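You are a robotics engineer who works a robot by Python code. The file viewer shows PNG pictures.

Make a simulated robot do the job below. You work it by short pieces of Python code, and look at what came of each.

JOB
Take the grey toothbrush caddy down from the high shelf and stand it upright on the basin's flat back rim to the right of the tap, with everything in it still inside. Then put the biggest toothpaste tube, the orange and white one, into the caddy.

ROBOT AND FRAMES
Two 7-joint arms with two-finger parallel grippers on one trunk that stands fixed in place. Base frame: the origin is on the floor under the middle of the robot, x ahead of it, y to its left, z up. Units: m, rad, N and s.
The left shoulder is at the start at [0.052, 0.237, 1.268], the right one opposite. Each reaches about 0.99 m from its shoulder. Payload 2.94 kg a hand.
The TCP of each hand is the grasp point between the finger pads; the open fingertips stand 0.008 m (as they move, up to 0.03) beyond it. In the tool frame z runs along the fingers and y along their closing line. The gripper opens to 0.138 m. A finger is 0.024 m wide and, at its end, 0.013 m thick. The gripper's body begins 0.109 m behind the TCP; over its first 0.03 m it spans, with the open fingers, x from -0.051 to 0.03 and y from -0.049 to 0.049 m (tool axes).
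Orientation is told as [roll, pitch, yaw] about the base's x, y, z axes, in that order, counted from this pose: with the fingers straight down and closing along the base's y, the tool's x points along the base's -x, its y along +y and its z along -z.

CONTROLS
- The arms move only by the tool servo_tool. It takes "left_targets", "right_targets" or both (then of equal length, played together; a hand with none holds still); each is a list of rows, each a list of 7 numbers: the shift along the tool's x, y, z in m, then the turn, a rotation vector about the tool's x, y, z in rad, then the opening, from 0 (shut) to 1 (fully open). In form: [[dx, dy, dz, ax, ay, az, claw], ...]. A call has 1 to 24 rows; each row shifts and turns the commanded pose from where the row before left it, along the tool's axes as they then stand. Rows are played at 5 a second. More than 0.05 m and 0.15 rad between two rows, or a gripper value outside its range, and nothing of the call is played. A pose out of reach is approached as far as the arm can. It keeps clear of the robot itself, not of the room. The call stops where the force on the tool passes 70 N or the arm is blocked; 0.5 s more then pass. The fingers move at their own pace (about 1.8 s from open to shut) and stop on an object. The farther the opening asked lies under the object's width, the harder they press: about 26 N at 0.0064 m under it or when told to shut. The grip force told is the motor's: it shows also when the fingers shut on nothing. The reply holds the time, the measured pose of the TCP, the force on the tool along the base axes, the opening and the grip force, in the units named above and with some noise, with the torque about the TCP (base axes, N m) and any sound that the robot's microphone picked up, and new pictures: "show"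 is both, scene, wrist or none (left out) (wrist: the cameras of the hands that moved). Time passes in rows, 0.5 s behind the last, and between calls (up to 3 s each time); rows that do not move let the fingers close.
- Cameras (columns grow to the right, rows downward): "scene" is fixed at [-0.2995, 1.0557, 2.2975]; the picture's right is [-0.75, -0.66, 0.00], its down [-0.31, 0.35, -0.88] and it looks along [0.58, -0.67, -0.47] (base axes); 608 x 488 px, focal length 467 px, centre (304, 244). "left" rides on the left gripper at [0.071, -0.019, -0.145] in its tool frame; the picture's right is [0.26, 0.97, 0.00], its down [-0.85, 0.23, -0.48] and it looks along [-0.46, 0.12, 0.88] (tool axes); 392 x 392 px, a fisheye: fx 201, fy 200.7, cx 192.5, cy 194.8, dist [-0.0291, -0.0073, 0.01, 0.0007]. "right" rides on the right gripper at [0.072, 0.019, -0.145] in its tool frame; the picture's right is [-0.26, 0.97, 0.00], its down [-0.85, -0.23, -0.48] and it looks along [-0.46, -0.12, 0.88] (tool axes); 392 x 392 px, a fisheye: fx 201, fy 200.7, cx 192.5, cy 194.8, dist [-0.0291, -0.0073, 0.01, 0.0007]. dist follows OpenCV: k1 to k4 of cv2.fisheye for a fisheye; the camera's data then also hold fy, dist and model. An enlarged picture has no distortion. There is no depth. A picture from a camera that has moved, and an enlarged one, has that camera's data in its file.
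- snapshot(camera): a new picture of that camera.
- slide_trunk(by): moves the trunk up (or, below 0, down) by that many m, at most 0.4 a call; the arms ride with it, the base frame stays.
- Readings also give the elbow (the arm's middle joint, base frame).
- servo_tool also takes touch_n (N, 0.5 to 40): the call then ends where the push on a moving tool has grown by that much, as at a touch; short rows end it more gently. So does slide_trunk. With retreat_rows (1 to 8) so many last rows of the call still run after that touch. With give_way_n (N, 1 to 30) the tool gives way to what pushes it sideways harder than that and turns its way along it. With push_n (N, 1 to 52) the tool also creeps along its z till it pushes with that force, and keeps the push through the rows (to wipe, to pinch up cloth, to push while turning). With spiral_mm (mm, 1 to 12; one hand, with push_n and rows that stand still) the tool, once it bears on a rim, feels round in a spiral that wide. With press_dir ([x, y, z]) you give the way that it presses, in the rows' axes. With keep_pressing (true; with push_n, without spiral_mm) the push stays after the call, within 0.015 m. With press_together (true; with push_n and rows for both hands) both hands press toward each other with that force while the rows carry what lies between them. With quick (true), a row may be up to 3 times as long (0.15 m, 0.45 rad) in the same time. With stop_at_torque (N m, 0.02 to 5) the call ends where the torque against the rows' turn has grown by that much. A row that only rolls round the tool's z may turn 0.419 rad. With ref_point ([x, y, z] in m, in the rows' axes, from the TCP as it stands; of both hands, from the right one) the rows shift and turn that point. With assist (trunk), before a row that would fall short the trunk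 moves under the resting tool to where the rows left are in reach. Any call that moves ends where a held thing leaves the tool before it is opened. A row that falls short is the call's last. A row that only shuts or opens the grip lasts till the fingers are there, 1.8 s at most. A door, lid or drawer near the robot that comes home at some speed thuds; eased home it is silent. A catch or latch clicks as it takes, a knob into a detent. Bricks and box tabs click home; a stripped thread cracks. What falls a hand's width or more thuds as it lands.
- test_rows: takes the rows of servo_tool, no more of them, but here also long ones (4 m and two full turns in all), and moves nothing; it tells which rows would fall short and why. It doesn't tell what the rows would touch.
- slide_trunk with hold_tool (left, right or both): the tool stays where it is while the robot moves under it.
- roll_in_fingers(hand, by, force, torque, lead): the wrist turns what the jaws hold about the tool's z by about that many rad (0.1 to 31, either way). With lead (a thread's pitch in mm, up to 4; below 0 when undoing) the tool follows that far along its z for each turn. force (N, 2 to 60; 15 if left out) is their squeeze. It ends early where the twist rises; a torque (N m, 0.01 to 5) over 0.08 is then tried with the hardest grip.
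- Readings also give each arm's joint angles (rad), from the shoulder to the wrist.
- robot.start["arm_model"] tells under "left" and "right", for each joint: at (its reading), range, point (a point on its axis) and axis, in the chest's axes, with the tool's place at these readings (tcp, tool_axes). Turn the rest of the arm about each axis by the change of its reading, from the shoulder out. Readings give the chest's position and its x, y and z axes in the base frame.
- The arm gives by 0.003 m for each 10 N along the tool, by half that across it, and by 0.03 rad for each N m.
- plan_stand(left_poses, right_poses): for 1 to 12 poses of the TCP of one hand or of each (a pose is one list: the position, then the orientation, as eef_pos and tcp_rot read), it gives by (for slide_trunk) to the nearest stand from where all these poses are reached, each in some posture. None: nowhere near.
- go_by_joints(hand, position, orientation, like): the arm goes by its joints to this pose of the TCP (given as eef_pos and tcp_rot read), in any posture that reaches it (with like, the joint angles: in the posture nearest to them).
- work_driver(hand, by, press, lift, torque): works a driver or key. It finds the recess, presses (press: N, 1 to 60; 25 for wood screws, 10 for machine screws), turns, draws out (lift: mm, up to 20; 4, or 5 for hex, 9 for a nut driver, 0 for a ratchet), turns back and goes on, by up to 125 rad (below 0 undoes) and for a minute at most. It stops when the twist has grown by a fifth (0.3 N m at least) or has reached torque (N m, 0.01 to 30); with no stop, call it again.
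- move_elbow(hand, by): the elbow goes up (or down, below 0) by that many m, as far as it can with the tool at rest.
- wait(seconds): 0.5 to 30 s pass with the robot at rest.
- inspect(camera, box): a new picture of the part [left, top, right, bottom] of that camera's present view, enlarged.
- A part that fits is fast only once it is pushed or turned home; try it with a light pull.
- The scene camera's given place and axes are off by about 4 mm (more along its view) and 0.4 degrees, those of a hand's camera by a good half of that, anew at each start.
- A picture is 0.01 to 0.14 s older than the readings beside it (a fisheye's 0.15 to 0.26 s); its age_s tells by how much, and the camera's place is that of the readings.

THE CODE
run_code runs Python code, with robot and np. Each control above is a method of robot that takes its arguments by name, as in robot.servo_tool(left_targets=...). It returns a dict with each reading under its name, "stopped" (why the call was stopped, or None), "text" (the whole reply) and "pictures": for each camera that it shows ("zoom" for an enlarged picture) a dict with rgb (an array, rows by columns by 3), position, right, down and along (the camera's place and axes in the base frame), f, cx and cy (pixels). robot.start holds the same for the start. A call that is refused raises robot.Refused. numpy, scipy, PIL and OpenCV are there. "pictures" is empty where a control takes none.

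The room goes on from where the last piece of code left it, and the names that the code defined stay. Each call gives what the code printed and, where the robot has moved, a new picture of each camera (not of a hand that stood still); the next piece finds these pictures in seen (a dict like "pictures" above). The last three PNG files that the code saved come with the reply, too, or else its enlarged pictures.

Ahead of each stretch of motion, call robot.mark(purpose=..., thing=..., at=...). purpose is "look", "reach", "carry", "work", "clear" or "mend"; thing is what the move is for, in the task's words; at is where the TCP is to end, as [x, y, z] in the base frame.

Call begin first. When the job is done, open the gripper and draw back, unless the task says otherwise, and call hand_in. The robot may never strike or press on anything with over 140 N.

Request:
begin()

```text
The code runs in /workdir/runs/start0.
t: 0.0
left_eef_pos: [0.5554, 0.2499, 1.4977]
left_tcp_rot: [0.0, -0.001, 0.0]
left_force: [-0.2, -1.5, 0.5]
left_torque: [0.0, 0.01, 0.0]
left_grip_width: 0.1379
left_finger_force: 0.2
left_joint angles: [2.653, 0.796, -2.201, 0.846, 2.587, -2.011, 0.428]
left_elbow: [0.2465, 0.2966, 1.5816]
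right_eef_pos: [0.5576, -0.1157, 1.4678]
right_tcp_rot: [-0.001, 0.0, 0.001]
right_force: [0.0, 0.4, -0.1]
right_torque: [-0.01, 0.0, -0.01]
right_grip_width: 0.1378
right_finger_force: 0.0
right_joint angles: [2.485, 0.74, -1.662, 0.97, 2.375, -2.011, 0.833]
right_elbow: [0.2867, -0.2788, 1.5577]
trunk travel left (down, up): [-0.401, 0.333]
chest position: [0.0206, 0.0001, 1.2303]
chest axes: [[0.9984, 0.0, -0.0559], [0.0, 1.0, -0.0001], [0.0559, 0.0001, 0.9984]]
at 0 s; pictures: scene, right, left
```

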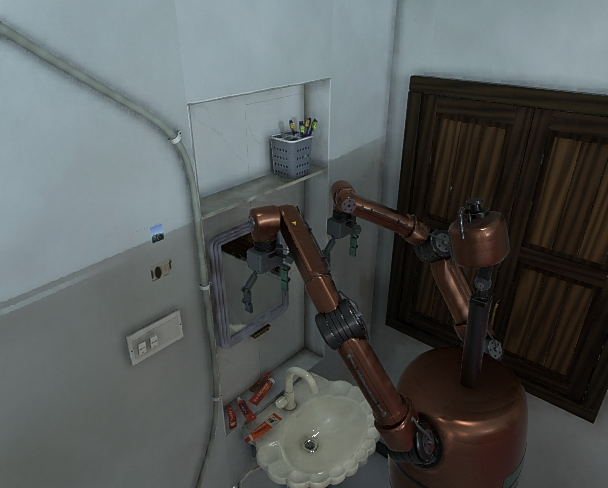

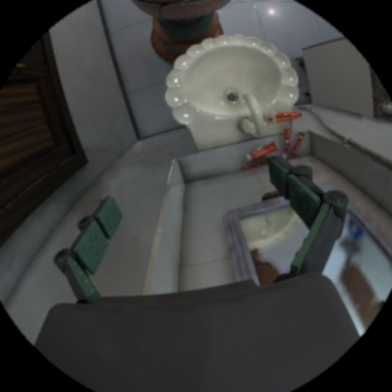

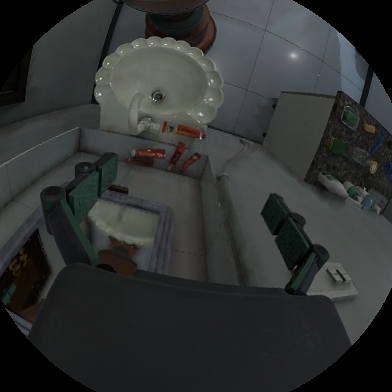

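```python
from PIL import Image
import cv2, json
print(robot.start.keys())
print(robot.start['arm_model'])
for k,v in robot.start['pictures'].items():
    print(k,{a:b for a,b in v.items() if a!='rgb'})
def save(p,name):
    Image.fromarray(np.asarray(p['rgb']).astype(np.uint8)).save(name)
Z={}
def zoom(cam,box,name):
    r=robot.inspect(camera=cam,box=box)
    p=r['pictures']['zoom']; Z[name]=p; save(p,name+'.png')
    print(name,p['rgb'].shape,{a:b for a,b in p.items() if a!='rgb'})
    return p
zoom('scene',[250,100,340,190],'s_caddy')
zoom('scene',[215,345,345,465],'s_basin')
zoom('right',[160,30,320,190],'r_basin')
```

```text
dict_keys(['stopped', 'text', 't', 'left_eef_pos', 'left_tcp_rot', 'left_force', 'left_torque', 'left_grip_width', 'left_finger_force', 'left_joint angles', 'left_elbow', 'right_eef_pos', 'right_tcp_rot', 'right_force', 'right_torque', 'right_grip_width', 'right_finger_force', 'right_joint angles', 'right_elbow', 'trunk travel left (down, up)', 'chest position', 'chest axes', 'pictures', 'arm_model'])
{'left': {'at': [2.6529, 0.79535, -2.20121, 0.84683, 2.58605, -2.0101, 0.42708], 'range': [[-1.15192, 2.96706], [-0.40143, 2.56563], [-2.56563, 2.56563], [0.03491, 2.51327], [-2.86234, 2.86234], [-2.00713, 2.00713], [-3.00197, 3.00197]], 'point': [[0.0196, 0.1749, 0.0001], [0.0298, 0.2366, 0.0395], [0.0762, 0.2619, 0.1386], [0.2066, 0.2986, 0.3652], [0.29, 0.2773, 0.4415], [0.5046, 0.2491, 0.554], [0.5078, 0.249, 0.4991]], 'axis': [[0.0001, -0.9553, -0.2956], [-0.8831, -0.1388, 0.4482], [-0.4127, -0.2245, -0.8828], [0.5818, 0.6807, -0.4451], [-0.7984, 0.3737, -0.4721], [-0.4126, -0.9106, -0.0231], [-0.0573, 0.0007, 0.9984]], 'slides': [False, False, False, False, False, False, False], 'tcp': [0.5193, 0.2489, 0.2974], 'tool_axes': [[-0.9984, -0.001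, -0.0573], [-0.001, 1.0, -0.0007], [0.0573, -0.0007, -0.9984]]}, 'right': {'at': [2.48535, 0.73967, -1.66225, 0.9711, 2.37609, -2.0101, 0.832], 'range': [[-1.15192, 2.96706], [-0.40143, 2.56563], [-2.56563, 2.56563], [0.03491, 2.51327], [-2.86234, 2.86234], [-2.00713, 2.00713], [-3.00197, 3.00197]], 'point': [[0.0196, -0.175, 0.0001], [0.0329, -0.2374, 0.0375], [0.0949, -0.2593, 0.1286], [0.25, -0.2804, 0.3412], [0.3232, -0.2284, 0.4131], [0.5089, -0.1152, 0.5236], [0.512, -0.1152, 0.4687]], 'axis': [[-0.0001, -0.9554, 0.2955], [0.7925, -0.1803, -0.5826], [0.5518, -0.1947, 0.8109], [-0.7655, 0.2676, 0.5852], [0.5846, 0.6692, 0.4588], [0.7382, -0.6733, 0.0414], [0.056, 0.0001, -0.9984]], 'slides': [False, False, False, False, False, False, False], 'tcp': [0.5233, -0.1152, 0.267], 'tool_axes': [[-0.9984, 0.0, -0.056], [-0.0001, 1.0, 0.0001], [0.056, 0.0001, -0.9984]]}}
scene {'position': array([-0.2995,  1.0557,  2.2975]), 'right': array([-0.7526, -0.6585,  0.    ]), 'down': array([-0.3073,  0.3512, -0.8845]), 'along': array([ 0.5824, -0.6656, -0.4666]), 'f': 466.8, 'cx': 304.0, 'cy': 244.0, 'age_s': 0.038}
right {'position': array([ 0.487 , -0.0966,  1.6124]), 'right': array([0.2612, 0.9653, 0.0017]), 'down': array([ 0.8478, -0.2303,  0.4776]), 'along': array([ 0.4615, -0.1234, -0.8786]), 'f': 201.0, 'cx': 192.5, 'cy': 194.8, 'fy': 200.7, 'dist': array([-0.0291, -0.0073,  0.01  ,  0.0007]), 'model': 'fisheye', 'age_s': 0.223}
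left {'position': array([0.4854, 0.2309, 1.6435]), 'right': array([-0.2616,  0.9652, -0.0022]), 'down': array([0.8481, 0.2309, 0.4767]), 'along': array([ 0.4607,  0.1228, -0.879 ]), 'f': 201.0, 'cx': 192.5, 'cy': 194.8, 'fy': 200.7, 'dist': array([-0.0291, -0.0073,  0.01  ,  0.0007]), 'model': 'fisheye', 'age_s': 0.222}
s_caddy (488, 608, 3) {'position': array([-0.2995,  1.0557,  2.2975]), 'right': array([-0.7526, -0.6585,  0.    ]), 'down': array([-0.3073,  0.3512, -0.8845]), 'along': array([ 0.5824, -0.6656, -0.4666]), 'f': 2530.9, 'cx': 352.8, 'cy': 780.8, 'age_s': 0.038}
s_basin (488, 608, 3) {'position': array([-0.2995,  1.0557,  2.2975]), 'right': array([-0.7526, -0.6585,  0.    ]), 'down': array([-0.3073,  0.3512, -0.8845]), 'along': array([ 0.5824, -0.6656, -0.4666]), 'f': 1898.2, 'cx': 401.6, 'cy': -410.7, 'age_s': 0.038}
r_basin (392, 392, 3) {'position': array([ 0.487 , -0.0966,  1.6124]), 'right': array([0.2612, 0.9653, 0.0017]), 'down': array([ 0.8478, -0.2303,  0.4776]), 'along': array([ 0.4615, -0.1234, -0.8786]), 'f': 278.3, 'cx': 72.8, 'cy': 398.5, 'age_s': 0.223}
at 0 s; pictures: s_caddy.png, s_basin.png, r_basin.png
```

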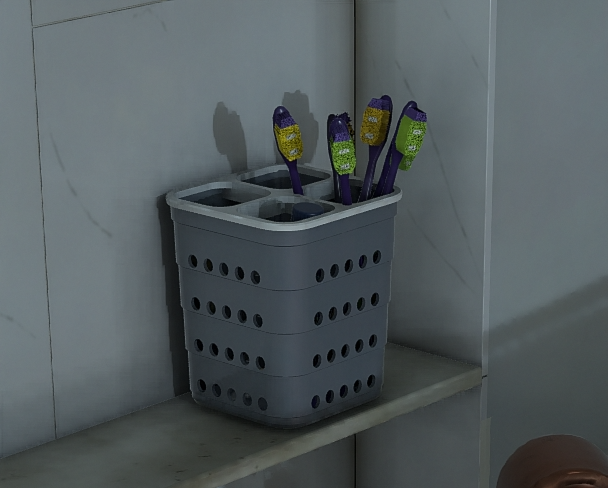

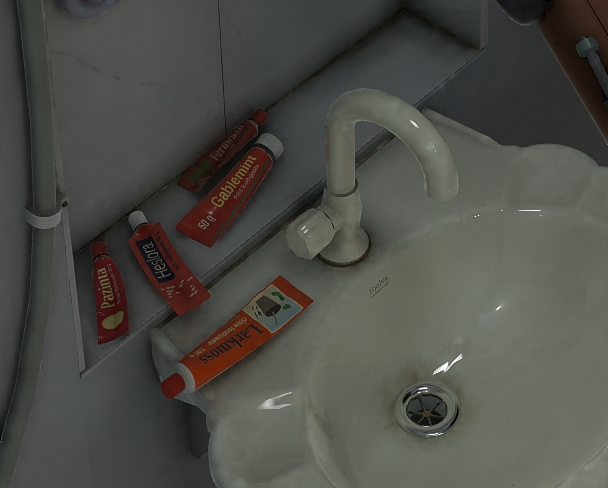

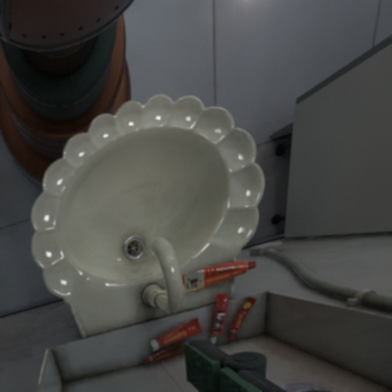

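```python
def up(name,s=2,gain=1.0):
    im=np.clip(Z[name]['rgb'].astype(float)*gain,0,255).astype(np.uint8)
    im=cv2.resize(im,None,fx=s,fy=s,interpolation=cv2.INTER_CUBIC)
    Image.fromarray(im).save(name+'.png')
zoom('right',[180,85,310,175],'r_b2'); up('r_b2',2.5,1.3)
zoom('left',[90,85,220,175],'l_b2'); up('l_b2',2.5,1.3)
zoom('scene',[262,110,322,160],'s_c2'); up('s_c2',1.5,1.5)
```

```text
r_b2 (392, 392, 3) {'position': array([ 0.487 , -0.0966,  1.6124]), 'right': array([0.2612, 0.9653, 0.0017]), 'down': array([ 0.8478, -0.2303,  0.4776]), 'along': array([ 0.4615, -0.1234, -0.8786]), 'f': 462.7, 'cx': 32.3, 'cy': 387.1, 'age_s': 0.223}
l_b2 (392, 392, 3) {'position': array([0.4854, 0.2309, 1.6435]), 'right': array([-0.2616,  0.9652, -0.0022]), 'down': array([0.8481, 0.2309, 0.4767]), 'along': array([ 0.4607,  0.1228, -0.879 ]), 'f': 487.0, 'cx': 316.1, 'cy': 389.9, 'age_s': 0.222}
s_c2 (488, 608, 3) {'position': array([-0.2995,  1.0557,  2.2975]), 'right': array([-0.7526, -0.6585,  0.    ]), 'down': array([-0.3073,  0.3512, -0.8845]), 'along': array([ 0.5824, -0.6656, -0.4666]), 'f': 4555.6, 'cx': 421.1, 'cy': 1307.8, 'age_s': 0.038}
at 0 s; pictures: r_b2.png, l_b2.png, s_c2.png
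```

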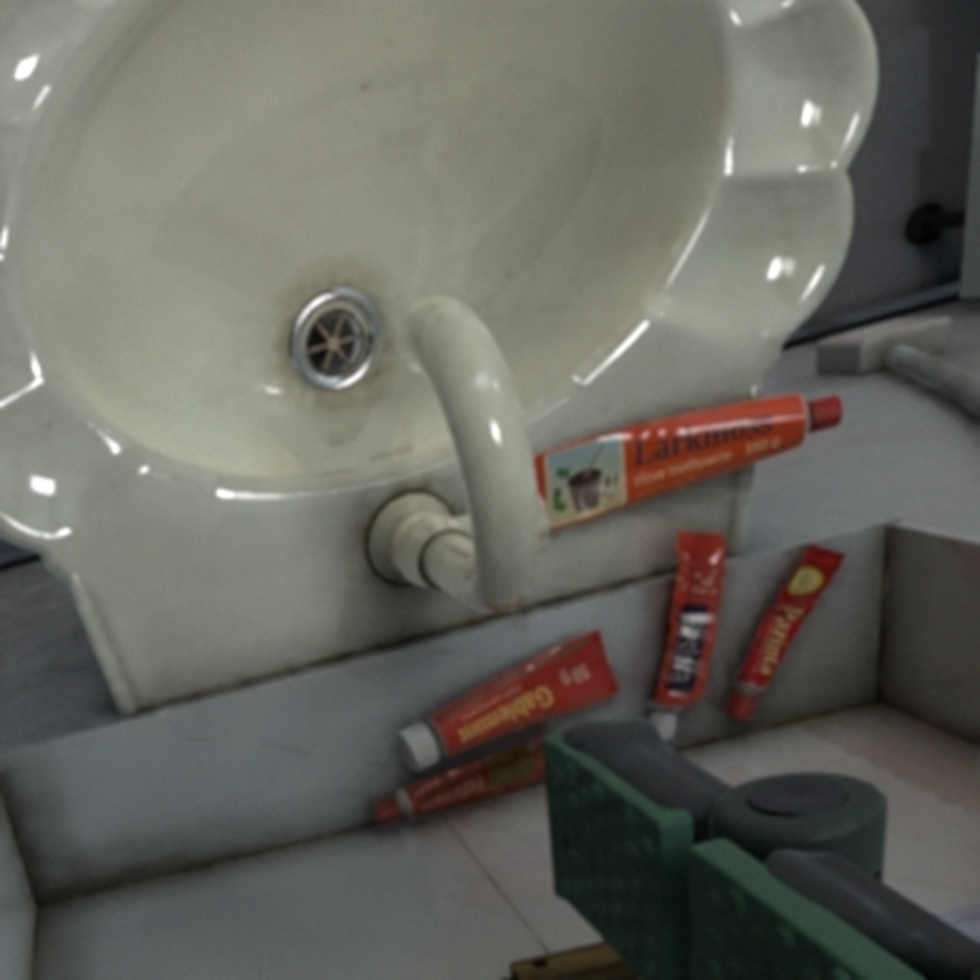

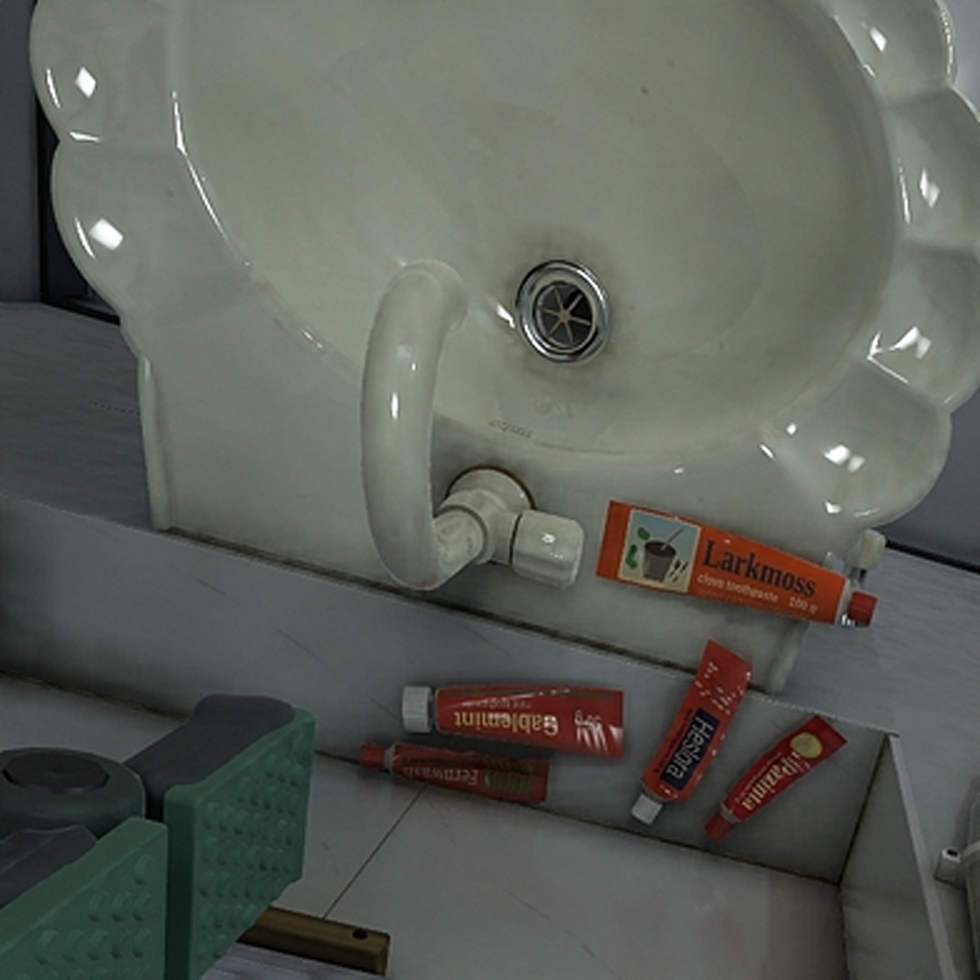

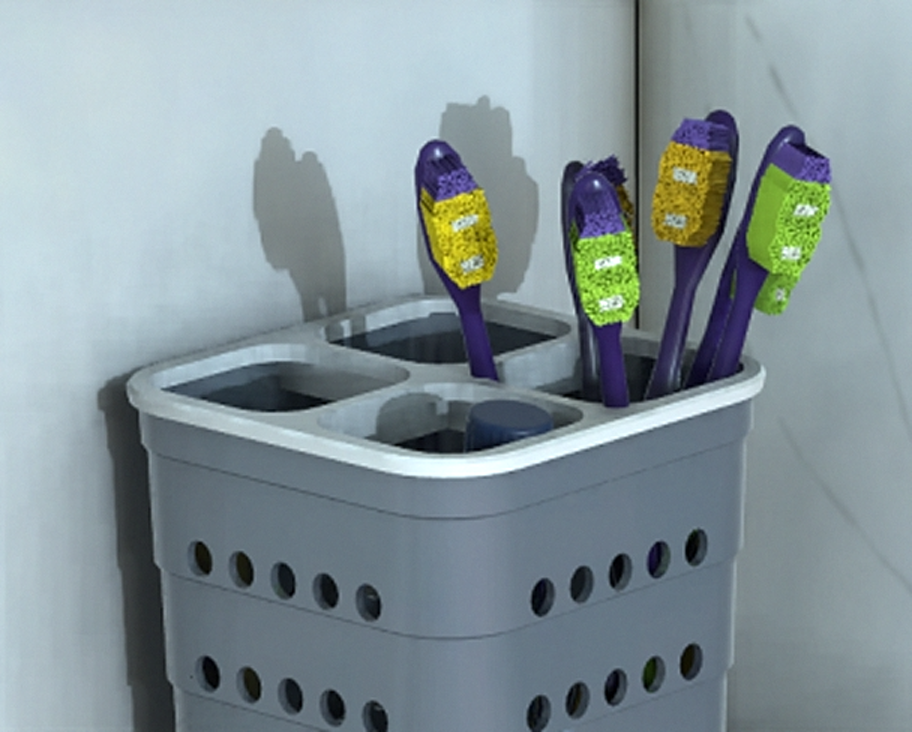

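```python
np.set_printoptions(precision=4,suppress=True,linewidth=160)
def ray(p,u,v,s=1.0):
    u=u/s; v=v/s
    if p.get('model')=='fisheye':
        K=np.array([[p['f'],0,p['cx']],[0,p['fy'],p['cy']],[0,0,1]])
        x,y=cv2.fisheye.undistortPoints(np.array([[[u,v]]],float),K,np.array(p['dist'],float))[0,0]
    else:
        x=(u-p['cx'])/p['f']; y=(v-p['cy'])/p.get('fy',p['f'])
    d=x*p['right']+y*p['down']+p['along']
    return np.array(p['position']),d/np.linalg.norm(d)
def tri(*rays):
    A=np.zeros((3,3));b=np.zeros(3)
    for o,d in rays:
        M=np.eye(3)-np.outer(d,d);A+=M;b+=M@o
    X=np.linalg.solve(A,b)
    return X,np.array([np.linalg.norm(np.cross(X-o,d)) for o,d in rays])
def onp(r,ax,val):
    o,d=r; return o+d*(val-o[ax])/d[ax]
def proj(p,X,s=1.0):
    X=np.atleast_2d(np.array(X,float))-p['position']
    c=np.stack([X@p['right'],X@p['down'],X@p['along']],1)
    if p.get('model')=='fisheye':
        r=np.hypot(c[:,0],c[:,1]); th=np.arctan2(r,c[:,2]); k=p['dist']
        td=th*(1+k[0]*th**2+k[1]*th**4+k[2]*th**6+k[3]*th**8)
        return s*np.stack([p['cx']+p['f']*td*c[:,0]/r,p['cy']+p['fy']*td*c[:,1]/r],1)
    return s*np.stack([p['cx']+p['f']*c[:,0]/c[:,2],p['cy']+p['f']*c[:,1]/c[:,2]],1)
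R=lambda u,v:ray(Z['r_b2'],u,v,2.5)
L=lambda u,v:ray(Z['l_b2'],u,v,2.5)
S=lambda u,v:ray(Z['s_basin'],u,v)
pts={'drain':(R(334,343),L(564,314),S(427,410)),
'capend':(R(840,410),L(875,611),S(168,390)),
'crimpF':(R(535,455),L(611,500),S(314,300)),
'crimpB':(L(597,573),S(280,275)),
'basinBR':(R(128,712),L(160,528),S(425,110)),
'ledgeFL':(R(890,522),L(893,735),S(82,374)),
'ledgeBL':(R(880,703),L(840,885)),
'ledgeBR':(R(38,905),S(407,7)),
'gable c1':(R(598,631),L(623,690),S(211,246)),
'gable c2':(R(619,692),L(623,757),S(176,228)),
'hes c1':(R(678,533),L(710,640),S(211,296)),
'hes c2':(R(725,535),L(752,665),S(180,316)),
'paz c1':(R(808,546),L(818,714),S(129,333)),
'paz c2':(R(845,555),L(846,740),S(98,344)),
}
for k,v in pts.items():
    print(k,*tri(*v), tri(*v[:2])[0])
```

```text
drain [0.5299 0.0753 0.6988] [0.0061 0.0058 0.004 ] [0.5318 0.0771 0.6832]
capend [0.6302 0.3182 0.8732] [0.0063 0.0045 0.0052] [0.6342 0.3232 0.8633]
crimpF [0.6112 0.149  0.8586] [0.0062 0.0019 0.0052] [0.6132 0.1503 0.8603]
crimpB [0.652  0.1491 0.8604] [0.0019 0.0019] [0.652  0.1491 0.8604]
basinBR [ 0.7034 -0.1224  0.8463] [0.005  0.0039 0.0043] [ 0.7069 -0.1224  0.8391]
ledgeFL [0.7045 0.3539 0.8671] [0.0055 0.0044 0.004 ] [0.7092 0.3594 0.8562]
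ledgeBL [0.8211 0.3547 0.8642] [0.005 0.005] [0.8211 0.3547 0.8642]
ledgeBR [ 0.8148 -0.2191  0.8686] [0.0059 0.0059] [ 0.8148 -0.2191  0.8686]
gable c1 [0.7212 0.177  0.8727] [0.0067 0.0054 0.0043] [0.7263 0.1802 0.8618]
gable c2 [0.7624 0.186  0.8766] [0.0068 0.0049 0.0054] [0.7685 0.1894 0.8665]
hes c1 [0.673  0.2236 0.8797] [0.0063 0.0047 0.005 ] [0.6775 0.2274 0.8697]
hes c2 [0.6833 0.2537 0.872 ] [0.0066 0.0041 0.0049] [0.6871 0.257  0.8653]
paz c1 [0.7016 0.301  0.8765] [0.0068 0.0052 0.0053] [0.7072 0.3065 0.8645]
paz c2 [0.715  0.325  0.8724] [0.006  0.0044 0.0037] [0.7192 0.3292 0.8635]
at 0 s; pictures: none, as the robot has not moved
```

```python
from scipy.optimize import least_squares
from scipy.spatial.transform import Rotation as Rot
C=lambda u,v:ray(Z['s_caddy'],u,v)
for n,(u,v),ax,val in [('shelfFR',(482,367),0,0.705),('shelfFR',(482,367),1,-0.222),('backcorner',(354,100),0,0.818),('backcorner',(354,100),1,-0.222),('shelf back',(56,440),0,0.818),('shelf back',(185,395),0,0.818)]:
    print(n,onp(C(u,v),ax,val))
zoom('scene',[180,65,345,230],'s_shelf'); up('s_shelf',2,1.4)
zoom('scene',[262,135,322,185],'s_c3'); up('s_c3',1.5,1.7)
zoom('scene',[235,400,295,450],'s_tube'); up('s_tube',1.5,1.7)
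```

```text
shelfFR [ 0.705  -0.2233  1.7532]
shelfFR [ 0.7039 -0.222   1.7538]
backcorner [ 0.818  -0.2227  1.9131]
backcorner [ 0.8174 -0.222   1.9133]
shelf back [0.818  0.0581 1.7521]
shelf back [ 0.818  -0.0558  1.7516]
s_shelf (488, 608, 3) {'position': array([-0.2995,  1.0557,  2.2975]), 'right': array([-0.7526, -0.6585,  0.    ]), 'down': array([-0.3073,  0.3512, -0.8845]), 'along': array([ 0.5824, -0.6656, -0.4666]), 'f': 1380.5, 'cx': 426.7, 'cy': 529.4, 'age_s': 0.038}
s_c3 (488, 608, 3) {'position': array([-0.2995,  1.0557,  2.2975]), 'right': array([-0.7526, -0.6585,  0.    ]), 'down': array([-0.3073,  0.3512, -0.8845]), 'along': array([ 0.5824, -0.6656, -0.4666]), 'f': 4555.6, 'cx': 421.1, 'cy': 1063.8, 'age_s': 0.038}
s_tube (488, 608, 3) {'position': array([-0.2995,  1.0557,  2.2975]), 'right': array([-0.7526, -0.6585,  0.    ]), 'down': array([-0.3073,  0.3512, -0.8845]), 'along': array([ 0.5824, -0.6656, -0.4666]), 'f': 4555.6, 'cx': 684.6, 'cy': -1522.6, 'age_s': 0.038}
at 0 s; pictures: s_shelf.png, s_c3.png, s_tube.png
```

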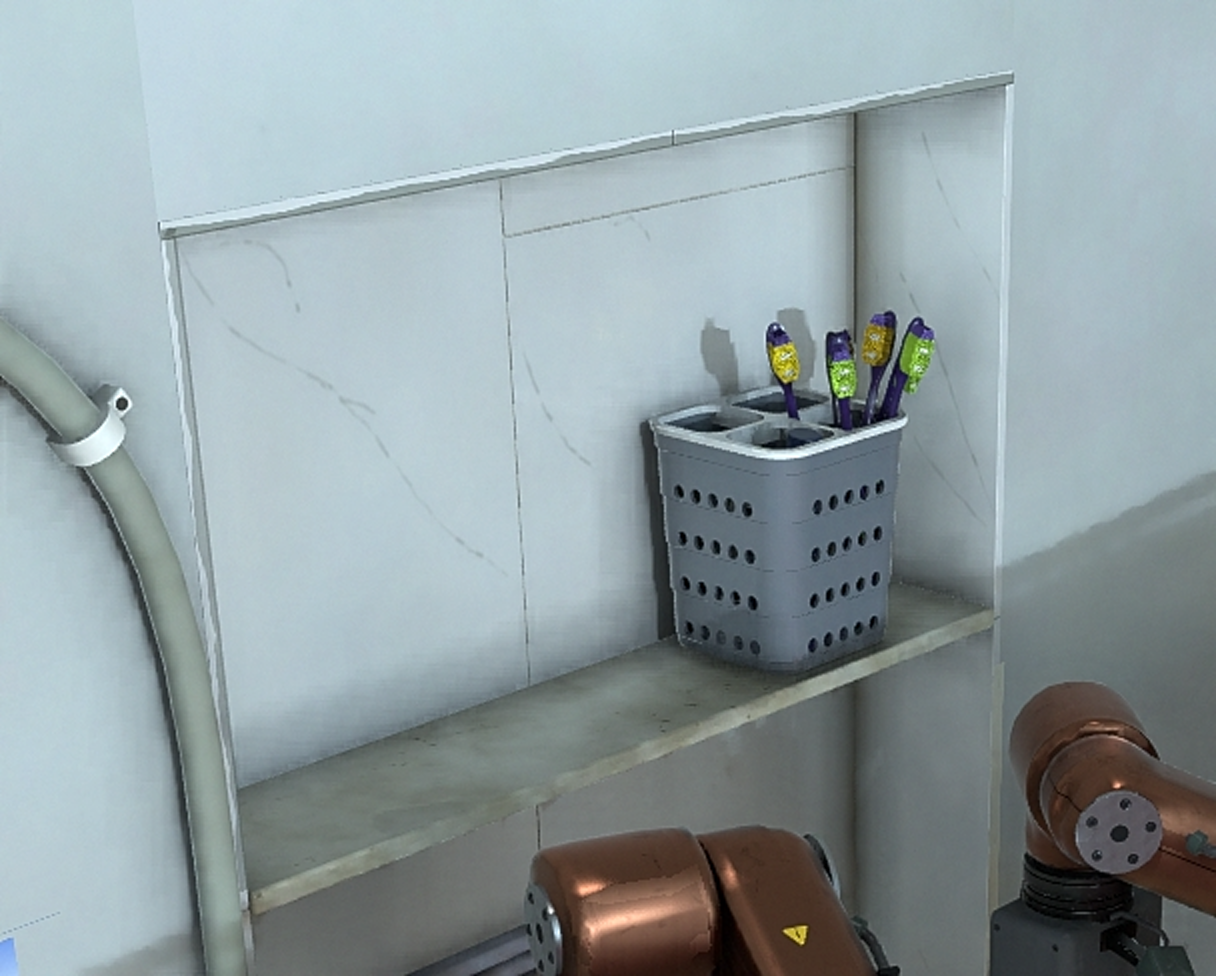

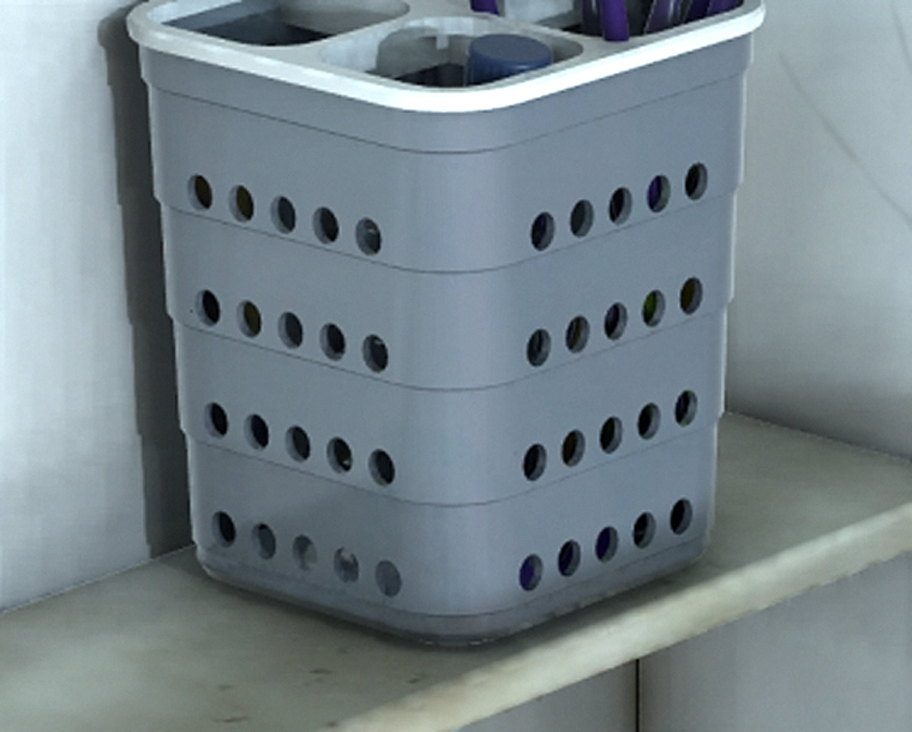

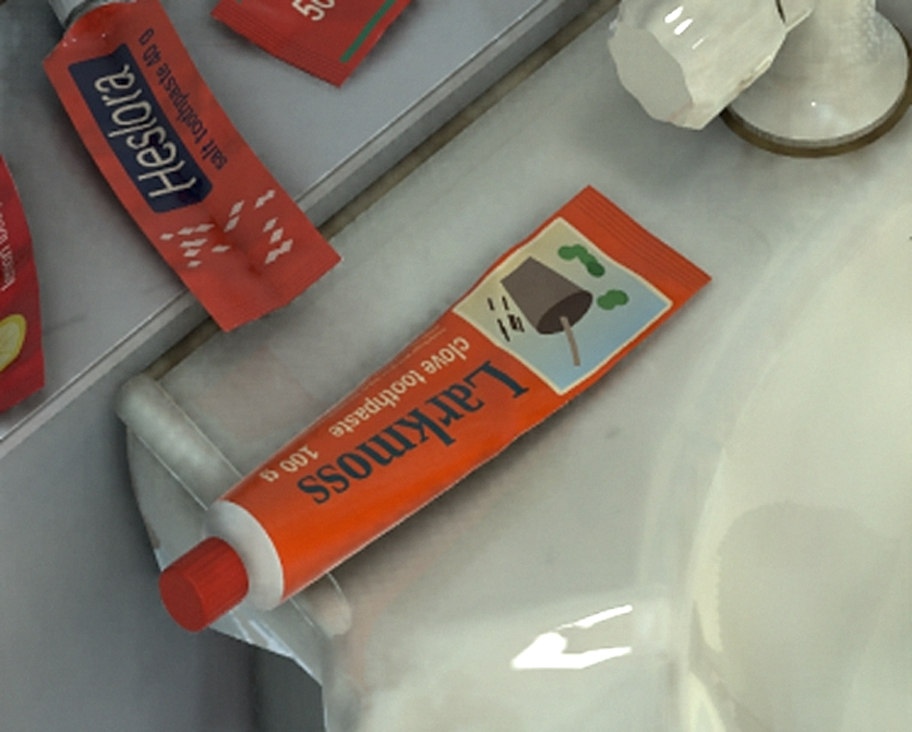

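```python
top=[(128,385),(145,367),(200,351),(300,323),(400,297),(430,293),(500,302),(765,370),(700,398),(600,428),(500,455),(450,460),(400,456),(300,433),(200,410),(140,395)]
bot=[(205,570),(260,597),(380,635),(440,645),(500,635),(600,602),(690,570),(706,552)]
def sdf(P,cx,cy,yaw,a,b,r):
    c,s=np.cos(yaw),np.sin(yaw); d=P[:,:2]-[cx,cy]
    q=np.abs(np.stack([d@[c,s],d@[-s,c]],1))-[a/2-r,b/2-r]
    return np.linalg.norm(np.maximum(q,0),axis=1)+np.minimum(q.max(1),0)-r
zs=1.752
def res(p):
    cx,cy,yaw,W,w,H,r,r2=p
    T=np.array([onp(ray(Z['s_c2'],u,v,1.5),2,zs+H) for u,v in top])
    B=np.array([onp(ray(Z['s_c3'],u,v,1.5),2,zs) for u,v in bot])
    return np.r_[sdf(T,cx,cy,yaw,W,W,r),sdf(B,cx,cy,yaw,w,w,r2)]
f=least_squares(res,[0.76,-0.09,0,0.11,0.09,0.13,0.02,0.015]); print(f.x,f.fun)
SH=lambda u,v:ray(Z['s_shelf'],u,v,2)
print('niche top', onp(SH(1007,84),0,0.705), onp(SH(175,238),0,0.705),'shelf FL',onp(SH(250,893),0,0.705))
for u,v in [(435,140),(790,126),(720,110),(595,172)]:
    print(onp(ray(Z['s_c2'],u,v,1.5),2,zs+0.185))
# mirror
zoom('scene',[200,200,320,360],'s_mir'); up('s_mir',2,1.6)
zoom('scene',[280,340,370,420],'s_rim'); up('s_rim',2,1.7)
zoom('right',[175,100,260,165],'r_rim'); up('r_rim',2.5,1.4)
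```

```text
[ 0.7672 -0.0969 -0.0047  0.1155  0.1007  0.1325  0.019   0.0249] [-0.0006 -0.0013 -0.0009 -0.0005 -0.0002  0.0016  0.0002  0.001   0.0004  0.0002 -0.0013 -0.0011 -0.0006  0.0004  0.0014  0.0013 -0.0012  0.0009  0.0012
  0.0018 -0.0024 -0.0014  0.0002  0.0008]
niche top [ 0.705  -0.2231  2.0587] [0.705  0.3442 2.0593] shelf FL [0.705  0.3433 1.7548]
[ 0.772  -0.1006  1.937 ]
[ 0.7199 -0.1647  1.937 ]
[ 0.7426 -0.1664  1.937 ]
[ 0.7238 -0.1013  1.937 ]
s_mir (488, 608, 3) {'position': array([-0.2995,  1.0557,  2.2975]), 'right': array([-0.7526, -0.6585,  0.    ]), 'down': array([-0.3073,  0.3512, -0.8845]), 'along': array([ 0.5824, -0.6656, -0.4666]), 'f': 1423.6, 'cx': 438.2, 'cy': 134.2, 'age_s': 0.038}
s_rim (488, 608, 3) {'position': array([-0.2995,  1.0557,  2.2975]), 'right': array([-0.7526, -0.6585,  0.    ]), 'down': array([-0.3073,  0.3512, -0.8845]), 'along': array([ 0.5824, -0.6656, -0.4666]), 'f': 2847.3, 'cx': 175.9, 'cy': -585.6, 'age_s': 0.038}
r_rim (392, 392, 3) {'position': array([ 0.487 , -0.0966,  1.6124]), 'right': array([0.2612, 0.9653, 0.0017]), 'down': array([ 0.8478, -0.2303,  0.4776]), 'along': array([ 0.4615, -0.1234, -0.8786]), 'f': 816.9, 'cx': 77.7, 'cy': 478.1, 'age_s': 0.223}
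at 0 s; pictures: s_mir.png, s_rim.png, r_rim.png
```

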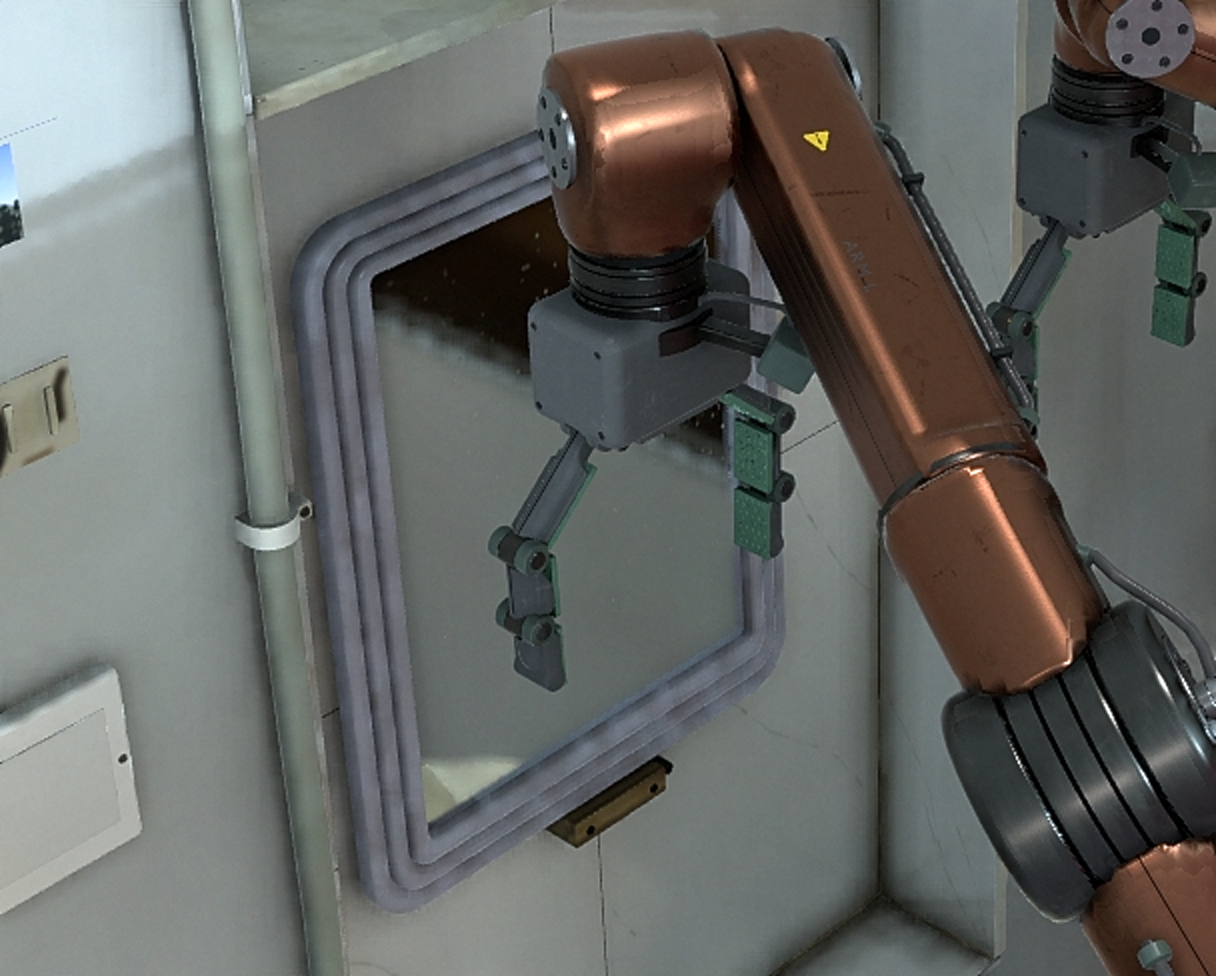

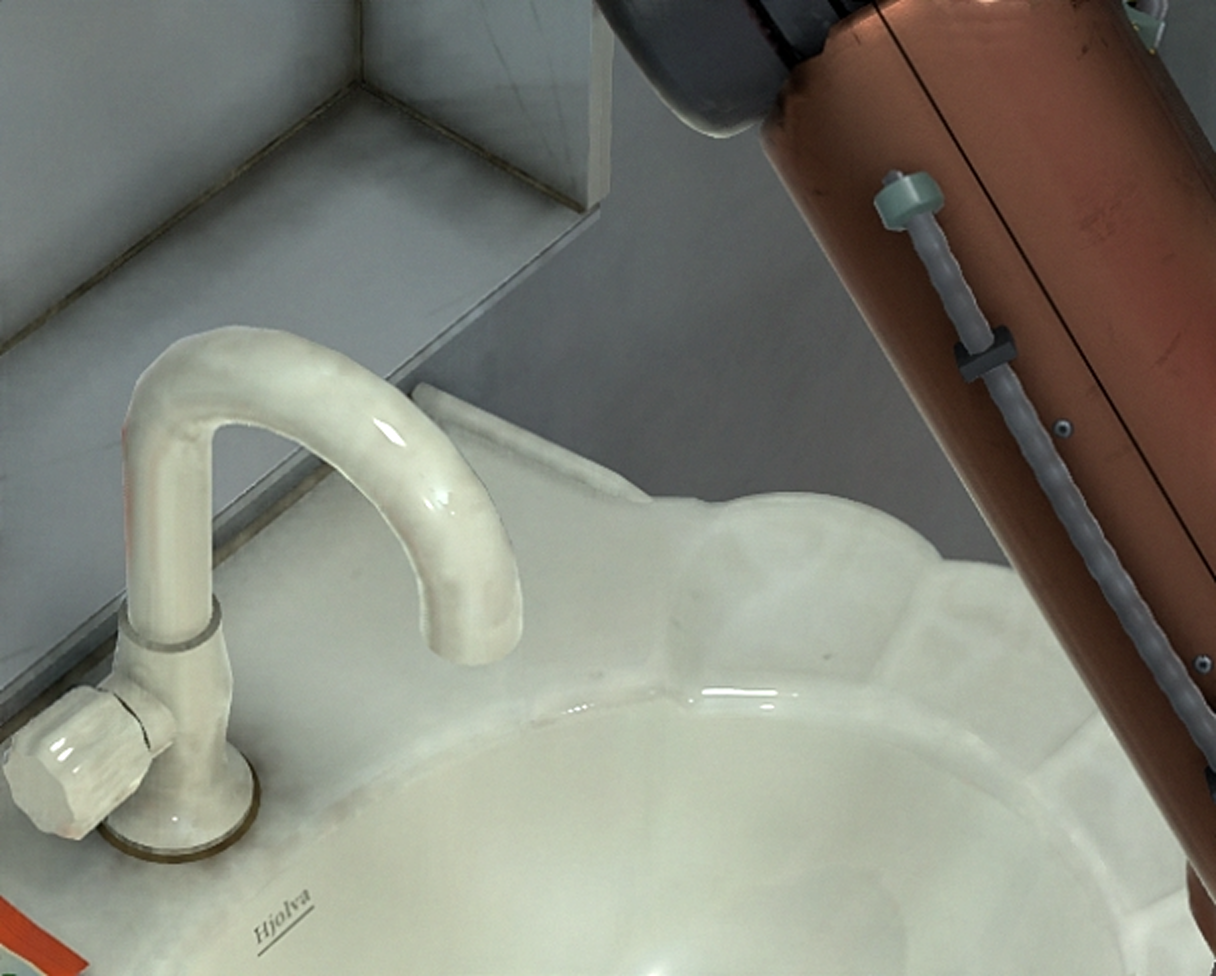

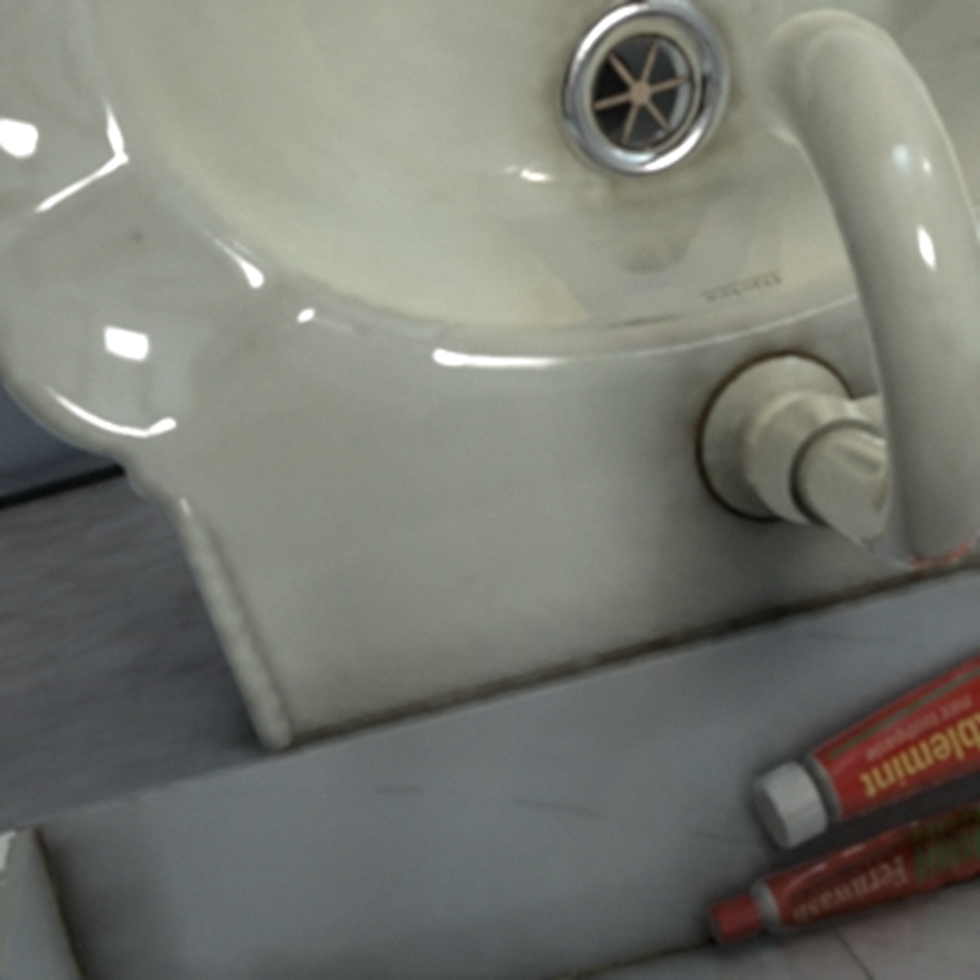

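```python
def corr(p,d):
    # d: shift (cam axes) , rotvec (cam axes)
    M=np.stack([p['right'],p['down'],p['along']],1)
    U,_,Vt=np.linalg.svd(M); M=U@Vt
    q=dict(p); q['position']=p['position']+M@d[:3]
    M2=M@Rot.from_rotvec(d[3:]).as_matrix()
    q['right'],q['down'],q['along']=M2.T
    return q
SC={'r_b2':2.5,'l_b2':2.5,'s_basin':1,'s_shelf':2,'s_rim':2,'r_rim':2.5,'s_tube':1.5,'s_caddy':1,'s_c2':1.5,'s_c3':1.5,'s_mir':2}
obs={'drain':[('r_b2',334,343),('l_b2',564,314),('s_basin',427,412)],
'capend':[('r_b2',840,410),('l_b2',875,611),('s_tube',184,601)],
'crimpF':[('r_b2',535,455),('l_b2',611,500),('s_tube',712,279)],
'crimpB':[('l_b2',597,573),('s_tube',590,185)],
'lab1':[('r_b2',624,440),('l_b2',701,526),('s_tube',561,397)],
'lab2':[('r_b2',627,503),('l_b2',686,591),('s_tube',453,310)],
'basinBR':[('r_rim',275,745),('l_b2',160,528),('s_rim',422,386)],
'ledgeFL':[('r_b2',888,524),('l_b2',891,735),('s_basin',84,370)],
'ledgeBL':[('r_b2',880,703),('l_b2',840,885)],
'ledgeBR':[('r_b2',38,905),('s_rim',361,82)],
'ledgeFR':[('r_rim',35,829),('s_rim',586,210)],
'gable c1':[('r_b2',598,631),('l_b2',623,690),('s_tube',340,87)],
'gable c2':[('r_b2',619,692),('l_b2',623,757),('s_tube',211,15)],
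'hes c1':[('r_b2',678,533),('l_b2',710,640),('s_tube',342,260)],
'hes c2':[('r_b2',725,535),('l_b2',752,665),('s_tube',224,333)],
'paz c1':[('r_b2',808,546),('l_b2',818,714),('s_basin',129,333)],
'paz c2':[('r_b2',845,555),('l_b2',846,740),('s_basin',98,344)],
'topFR':[('s_shelf',1005,86)],'topFL':[('s_shelf',175,238)],'topBR':[('s_shelf',855,115)],
'shFR':[('s_shelf',992,610)],'shFL':[('s_shelf',250,893)],
}
cams=['s','r','l']
def bundle(obs,extra,init={}):
    names=list(obs)
    X0=[]
    for n in names:
        rs=[ray(Z[i],u,v,SC[i]) for i,u,v in obs[n]]
        X0.append(init[n] if n in init else tri(*rs)[0] if len(rs)>1 else onp(rs[0],0,0.75))
    def unpack(p):
        return {c:p[6*i:6*i+6] for i,c in enumerate(cams)},{n:p[18+3*i:21+3*i] for i,n in enumerate(names)}
    def f(p):
        D,X=unpack(p); r=[]; cache={}
        for n in names:
            for i,u,v in obs[n]:
                if i not in cache: cache[i]=corr(Z[i],D[i[0]])
                q=cache[i]; r+=list((proj(q,X[n])[0]-np.array([u,v])/SC[i])/q['f']/0.0012)
        r+=list(D['s']/[.003,.003,.005,.005,.005,.005])
        for c in 'rl': r+=list(D[c]/[.002,.002,.003,.0035,.0035,.0035])
        return np.r_[r,extra(X)]
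    s=least_squares(f,np.r_[np.zeros(18),np.ravel(X0)])
    print('cost',s.cost,len(s.fun))
    return unpack(s.x)
def extra(X):
    r=[]
    for a,b in [('topFR','ledgeFR'),('topFL','ledgeFL'),('topBR','ledgeBR'),('shFR','ledgeFR'),('shFL','ledgeFL')]:
        r+=list((X[a]-X[b])[:2]/0.002)
    for a,b in [('topFR','topFL'),('shFR','shFL'),('ledgeFL','ledgeFR'),('ledgeBL','ledgeFR'),('ledgeBR','ledgeFR')]:
        r.append((X[a]-X[b])[2]/0.001)
    return r
D,X=bundle(obs,extra)
print(D)
for k in X: print(k,X[k])
def ortho(p,z,x0,x1,y0,y1,res=0.0005,gain=1.5,step=0.02):
    xs=np.arange(x1,x0,-res); ys=np.arange(y1,y0,-res)
    G=np.stack(np.meshgrid(xs,ys,indexing='ij'),-1); G=np.concatenate([G,np.full(G.shape[:2]+(1,),z)],-1)
    uv=proj(p,G.reshape(-1,3)).reshape(G.shape[:2]+(2,)).astype(np.float32)-0.5
    im=cv2.remap(np.clip(p['rgb']*gain,0,255).astype(np.uint8),uv[...,0],uv[...,1],cv2.INTER_CUBIC)
    ov=im.copy()
    for x in np.arange(np.ceil(x0/step)*step,x1,step):
        r=int(round((x1-x)/res)); cv2.line(ov,(0,r),(im.shape[1],r),(0,255,255),1); cv2.putText(im,'%.2f'%x,(0,r-2),0,0.4,(255,255,0),1)
    for y in np.arange(np.ceil(y0/step)*step,y1,step):
        c=int(round((y1-y)/res)); cv2.line(ov,(c,0),(c,im.shape[0]),(0,255,255),1); cv2.putText(im,'%.2f'%y,(c+1,12),0,0.35,(255,255,0),1)
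    return cv2.addWeighted(im,0.8,ov,0.2,0)
for n in ['r_b2','l_b2','s_basin']:
    Image.fromarray(ortho(corr(Z[n],D[n[0]]),0.845,0.46,0.78,-0.2,0.36)).save('o_'+n+'.png')
```

```text
cost 21.15356341863293 137
{'s': array([-0.0012,  0.0001, -0.0006,  0.0024, -0.0018,  0.0002]), 'r': array([-0.    , -0.0014, -0.0007,  0.0037,  0.0018, -0.0028]), 'l': array([-0.001 ,  0.0009,  0.0001, -0.0024, -0.0045, -0.0015])}
drain [0.5304 0.0754 0.7028]
capend [0.6307 0.3178 0.8767]
crimpF [0.611  0.1488 0.8678]
crimpB [0.6576 0.1463 0.8599]
lab1 [0.6152 0.2025 0.8618]
lab2 [0.6527 0.2024 0.8643]
basinBR [ 0.703  -0.1207  0.8538]
ledgeFL [0.7036 0.3502 0.8749]
ledgeBL [0.8153 0.3499 0.8757]
ledgeBR [ 0.8135 -0.2134  0.8754]
ledgeFR [ 0.704  -0.2146  0.8754]
gable c1 [0.7215 0.1772 0.8756]
gable c2 [0.7627 0.1863 0.8809]
hes c1 [0.6733 0.2234 0.8839]
hes c2 [0.6834 0.2534 0.8771]
paz c1 [0.702  0.3007 0.8798]
paz c2 [0.7145 0.3241 0.8768]
topFR [ 0.7042 -0.2143  2.063 ]
topFL [0.7034 0.3496 2.0631]
topBR [ 0.8139 -0.213   2.036 ]
shFR [ 0.7042 -0.214   1.7594]
shFL [0.7035 0.3491 1.7597]
at 0 s; pictures: o_r_b2.png, o_l_b2.png, o_s_basin.png
```

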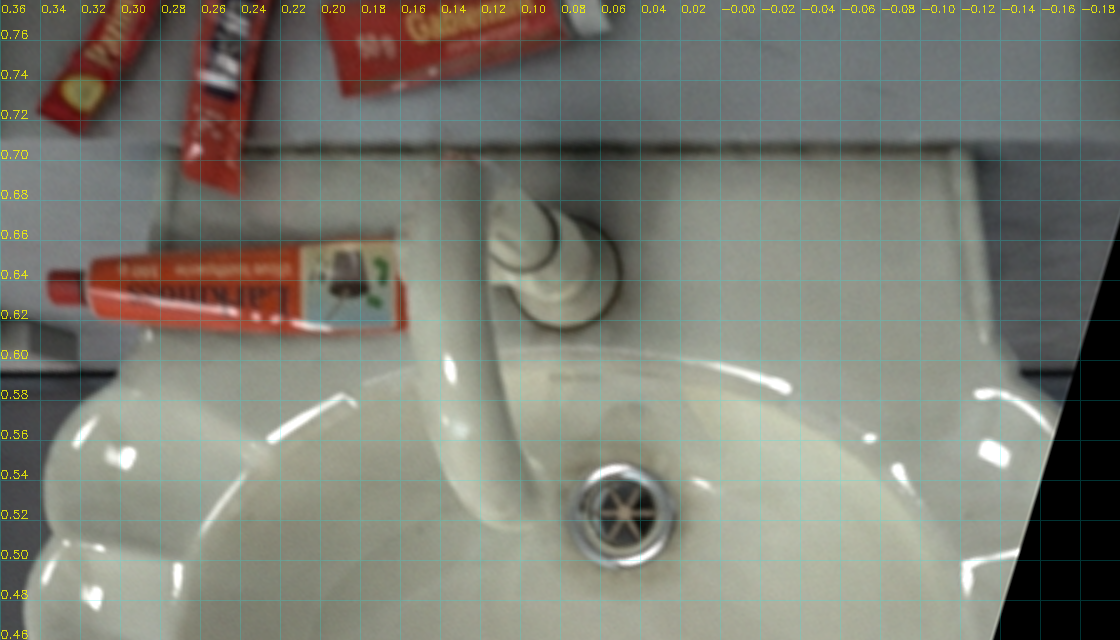

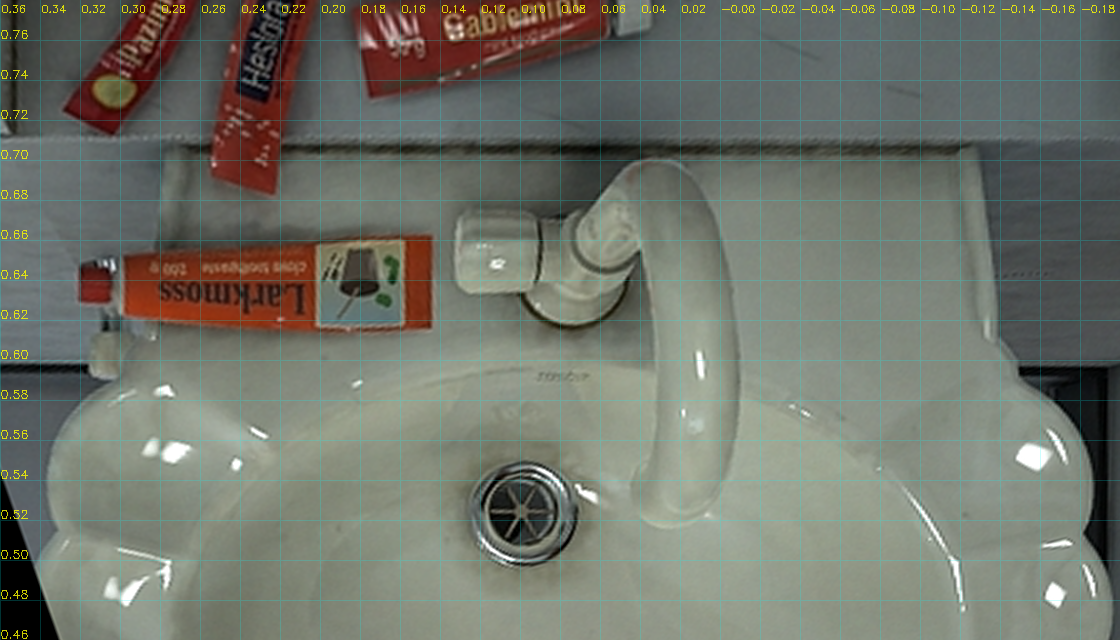

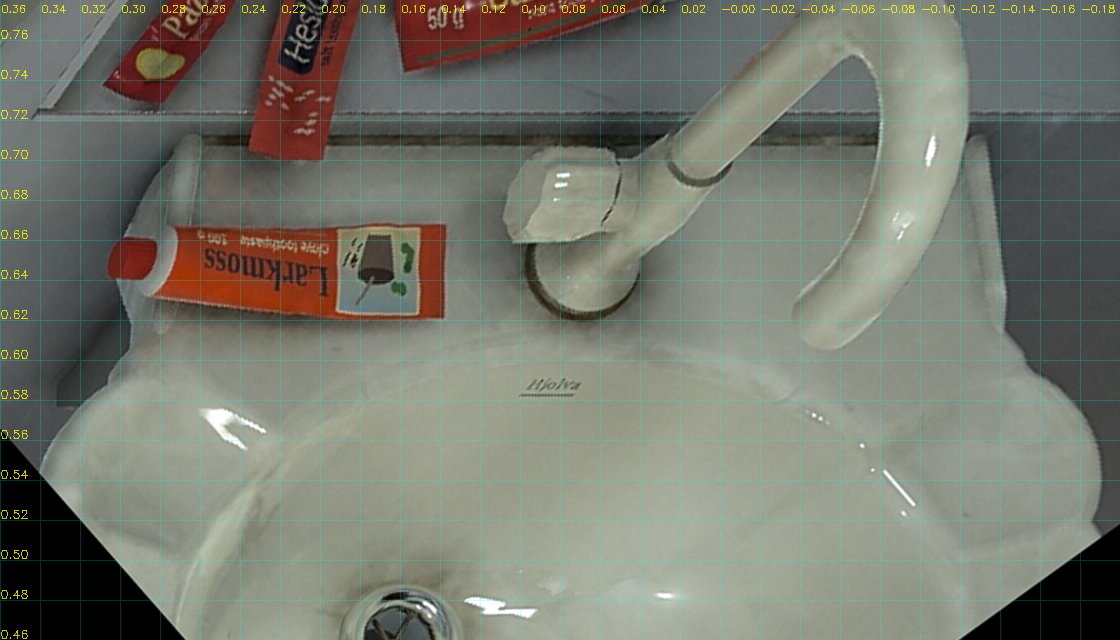

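```python
ZC=lambda n:corr(Z[n],D[n[0]])
zs=1.7595
def res(p):
    cx,cy,yaw,W,w,H,r,r2=p
    T=np.array([onp(ray(ZC('s_c2'),u,v,1.5),2,zs+H) for u,v in top])
    B=np.array([onp(ray(ZC('s_c3'),u,v,1.5),2,zs+0.001) for u,v in bot])
    return np.r_[sdf(T,cx,cy,yaw,W,W,r),sdf(B,cx,cy,yaw,w,w,r2)]
f=least_squares(res,[0.76,-0.09,0,0.11,0.09,0.13,0.02,0.015]); print(f.x)
Image.fromarray(ortho(ZC('s_c2'),zs+f.x[5],0.69,0.84,-0.165,-0.015,res=0.0002,step=0.01)).save('o_top.png')
R0=np.diag([-1.,1,-1])
def Rm(rpy): return Rot.from_euler('xyz',rpy).as_matrix()@R0
def rpy(M): return Rot.from_matrix(M@R0.T).as_euler('xyz')
st=dict(robot.start)
def upd(r):
    for k,v in r.items():
        if k!='pictures': st[k]=v
    return r
def pose(h): return np.array(st[h+'_eef_pos']),Rm(st[h+'_tcp_rot'])
def rows_from(p0,M0,seq):
    rows=[]
    for p,M,g in seq:
        rows.append([*map(float,M0.T@(p-p0)),*map(float,Rot.from_matrix(M0.T@M).as_rotvec()),float(g)]); p0,M0=p,M
    return rows
for th in [10,15,20,25]:
    pit=-np.radians(90-th)
    print(th,robot.plan_stand(right_poses=[[0.76,-0.088,1.84,0,pit,0],[0.76,-0.088,1.86,0,pit,0],[0.6,-0.088,1.86,0,pit,0]])['text'])
pit=-np.radians(70)
print(Rm([0,pit,0]))
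print(robot.plan_stand(right_poses=[[0.64,-0.04,0.93,0,pit,0],[0.52,-0.04,0.98,0,pit,0]])['text'])
p0,M0=pose('right')
r=robot.test_rows(right_targets=rows_from(p0,M0,[(np.array([0.63,-0.088,1.86-0.25]),Rm([0,pit,0]),1),(np.array([0.76,-0.088,1.84-0.25]),Rm([0,pit,0]),1)]))
print(r)
```

```text
[ 0.7611 -0.0846 -0.0042  0.1151  0.0994  0.1325  0.0188  0.0243]
10 by: 0.3
15 by: 0.3
20 by: 0.3
25 by: 0.3
[[-0.342   0.      0.9397]
 [ 0.      1.      0.    ]
 [-0.9397  0.     -0.342 ]]
by: 0.0
{'stopped': None, 'text': 'every row is in reach', 'every row is in reach': '', 'pictures': {}}
at 0 s; pictures: scene, o_top.png
```

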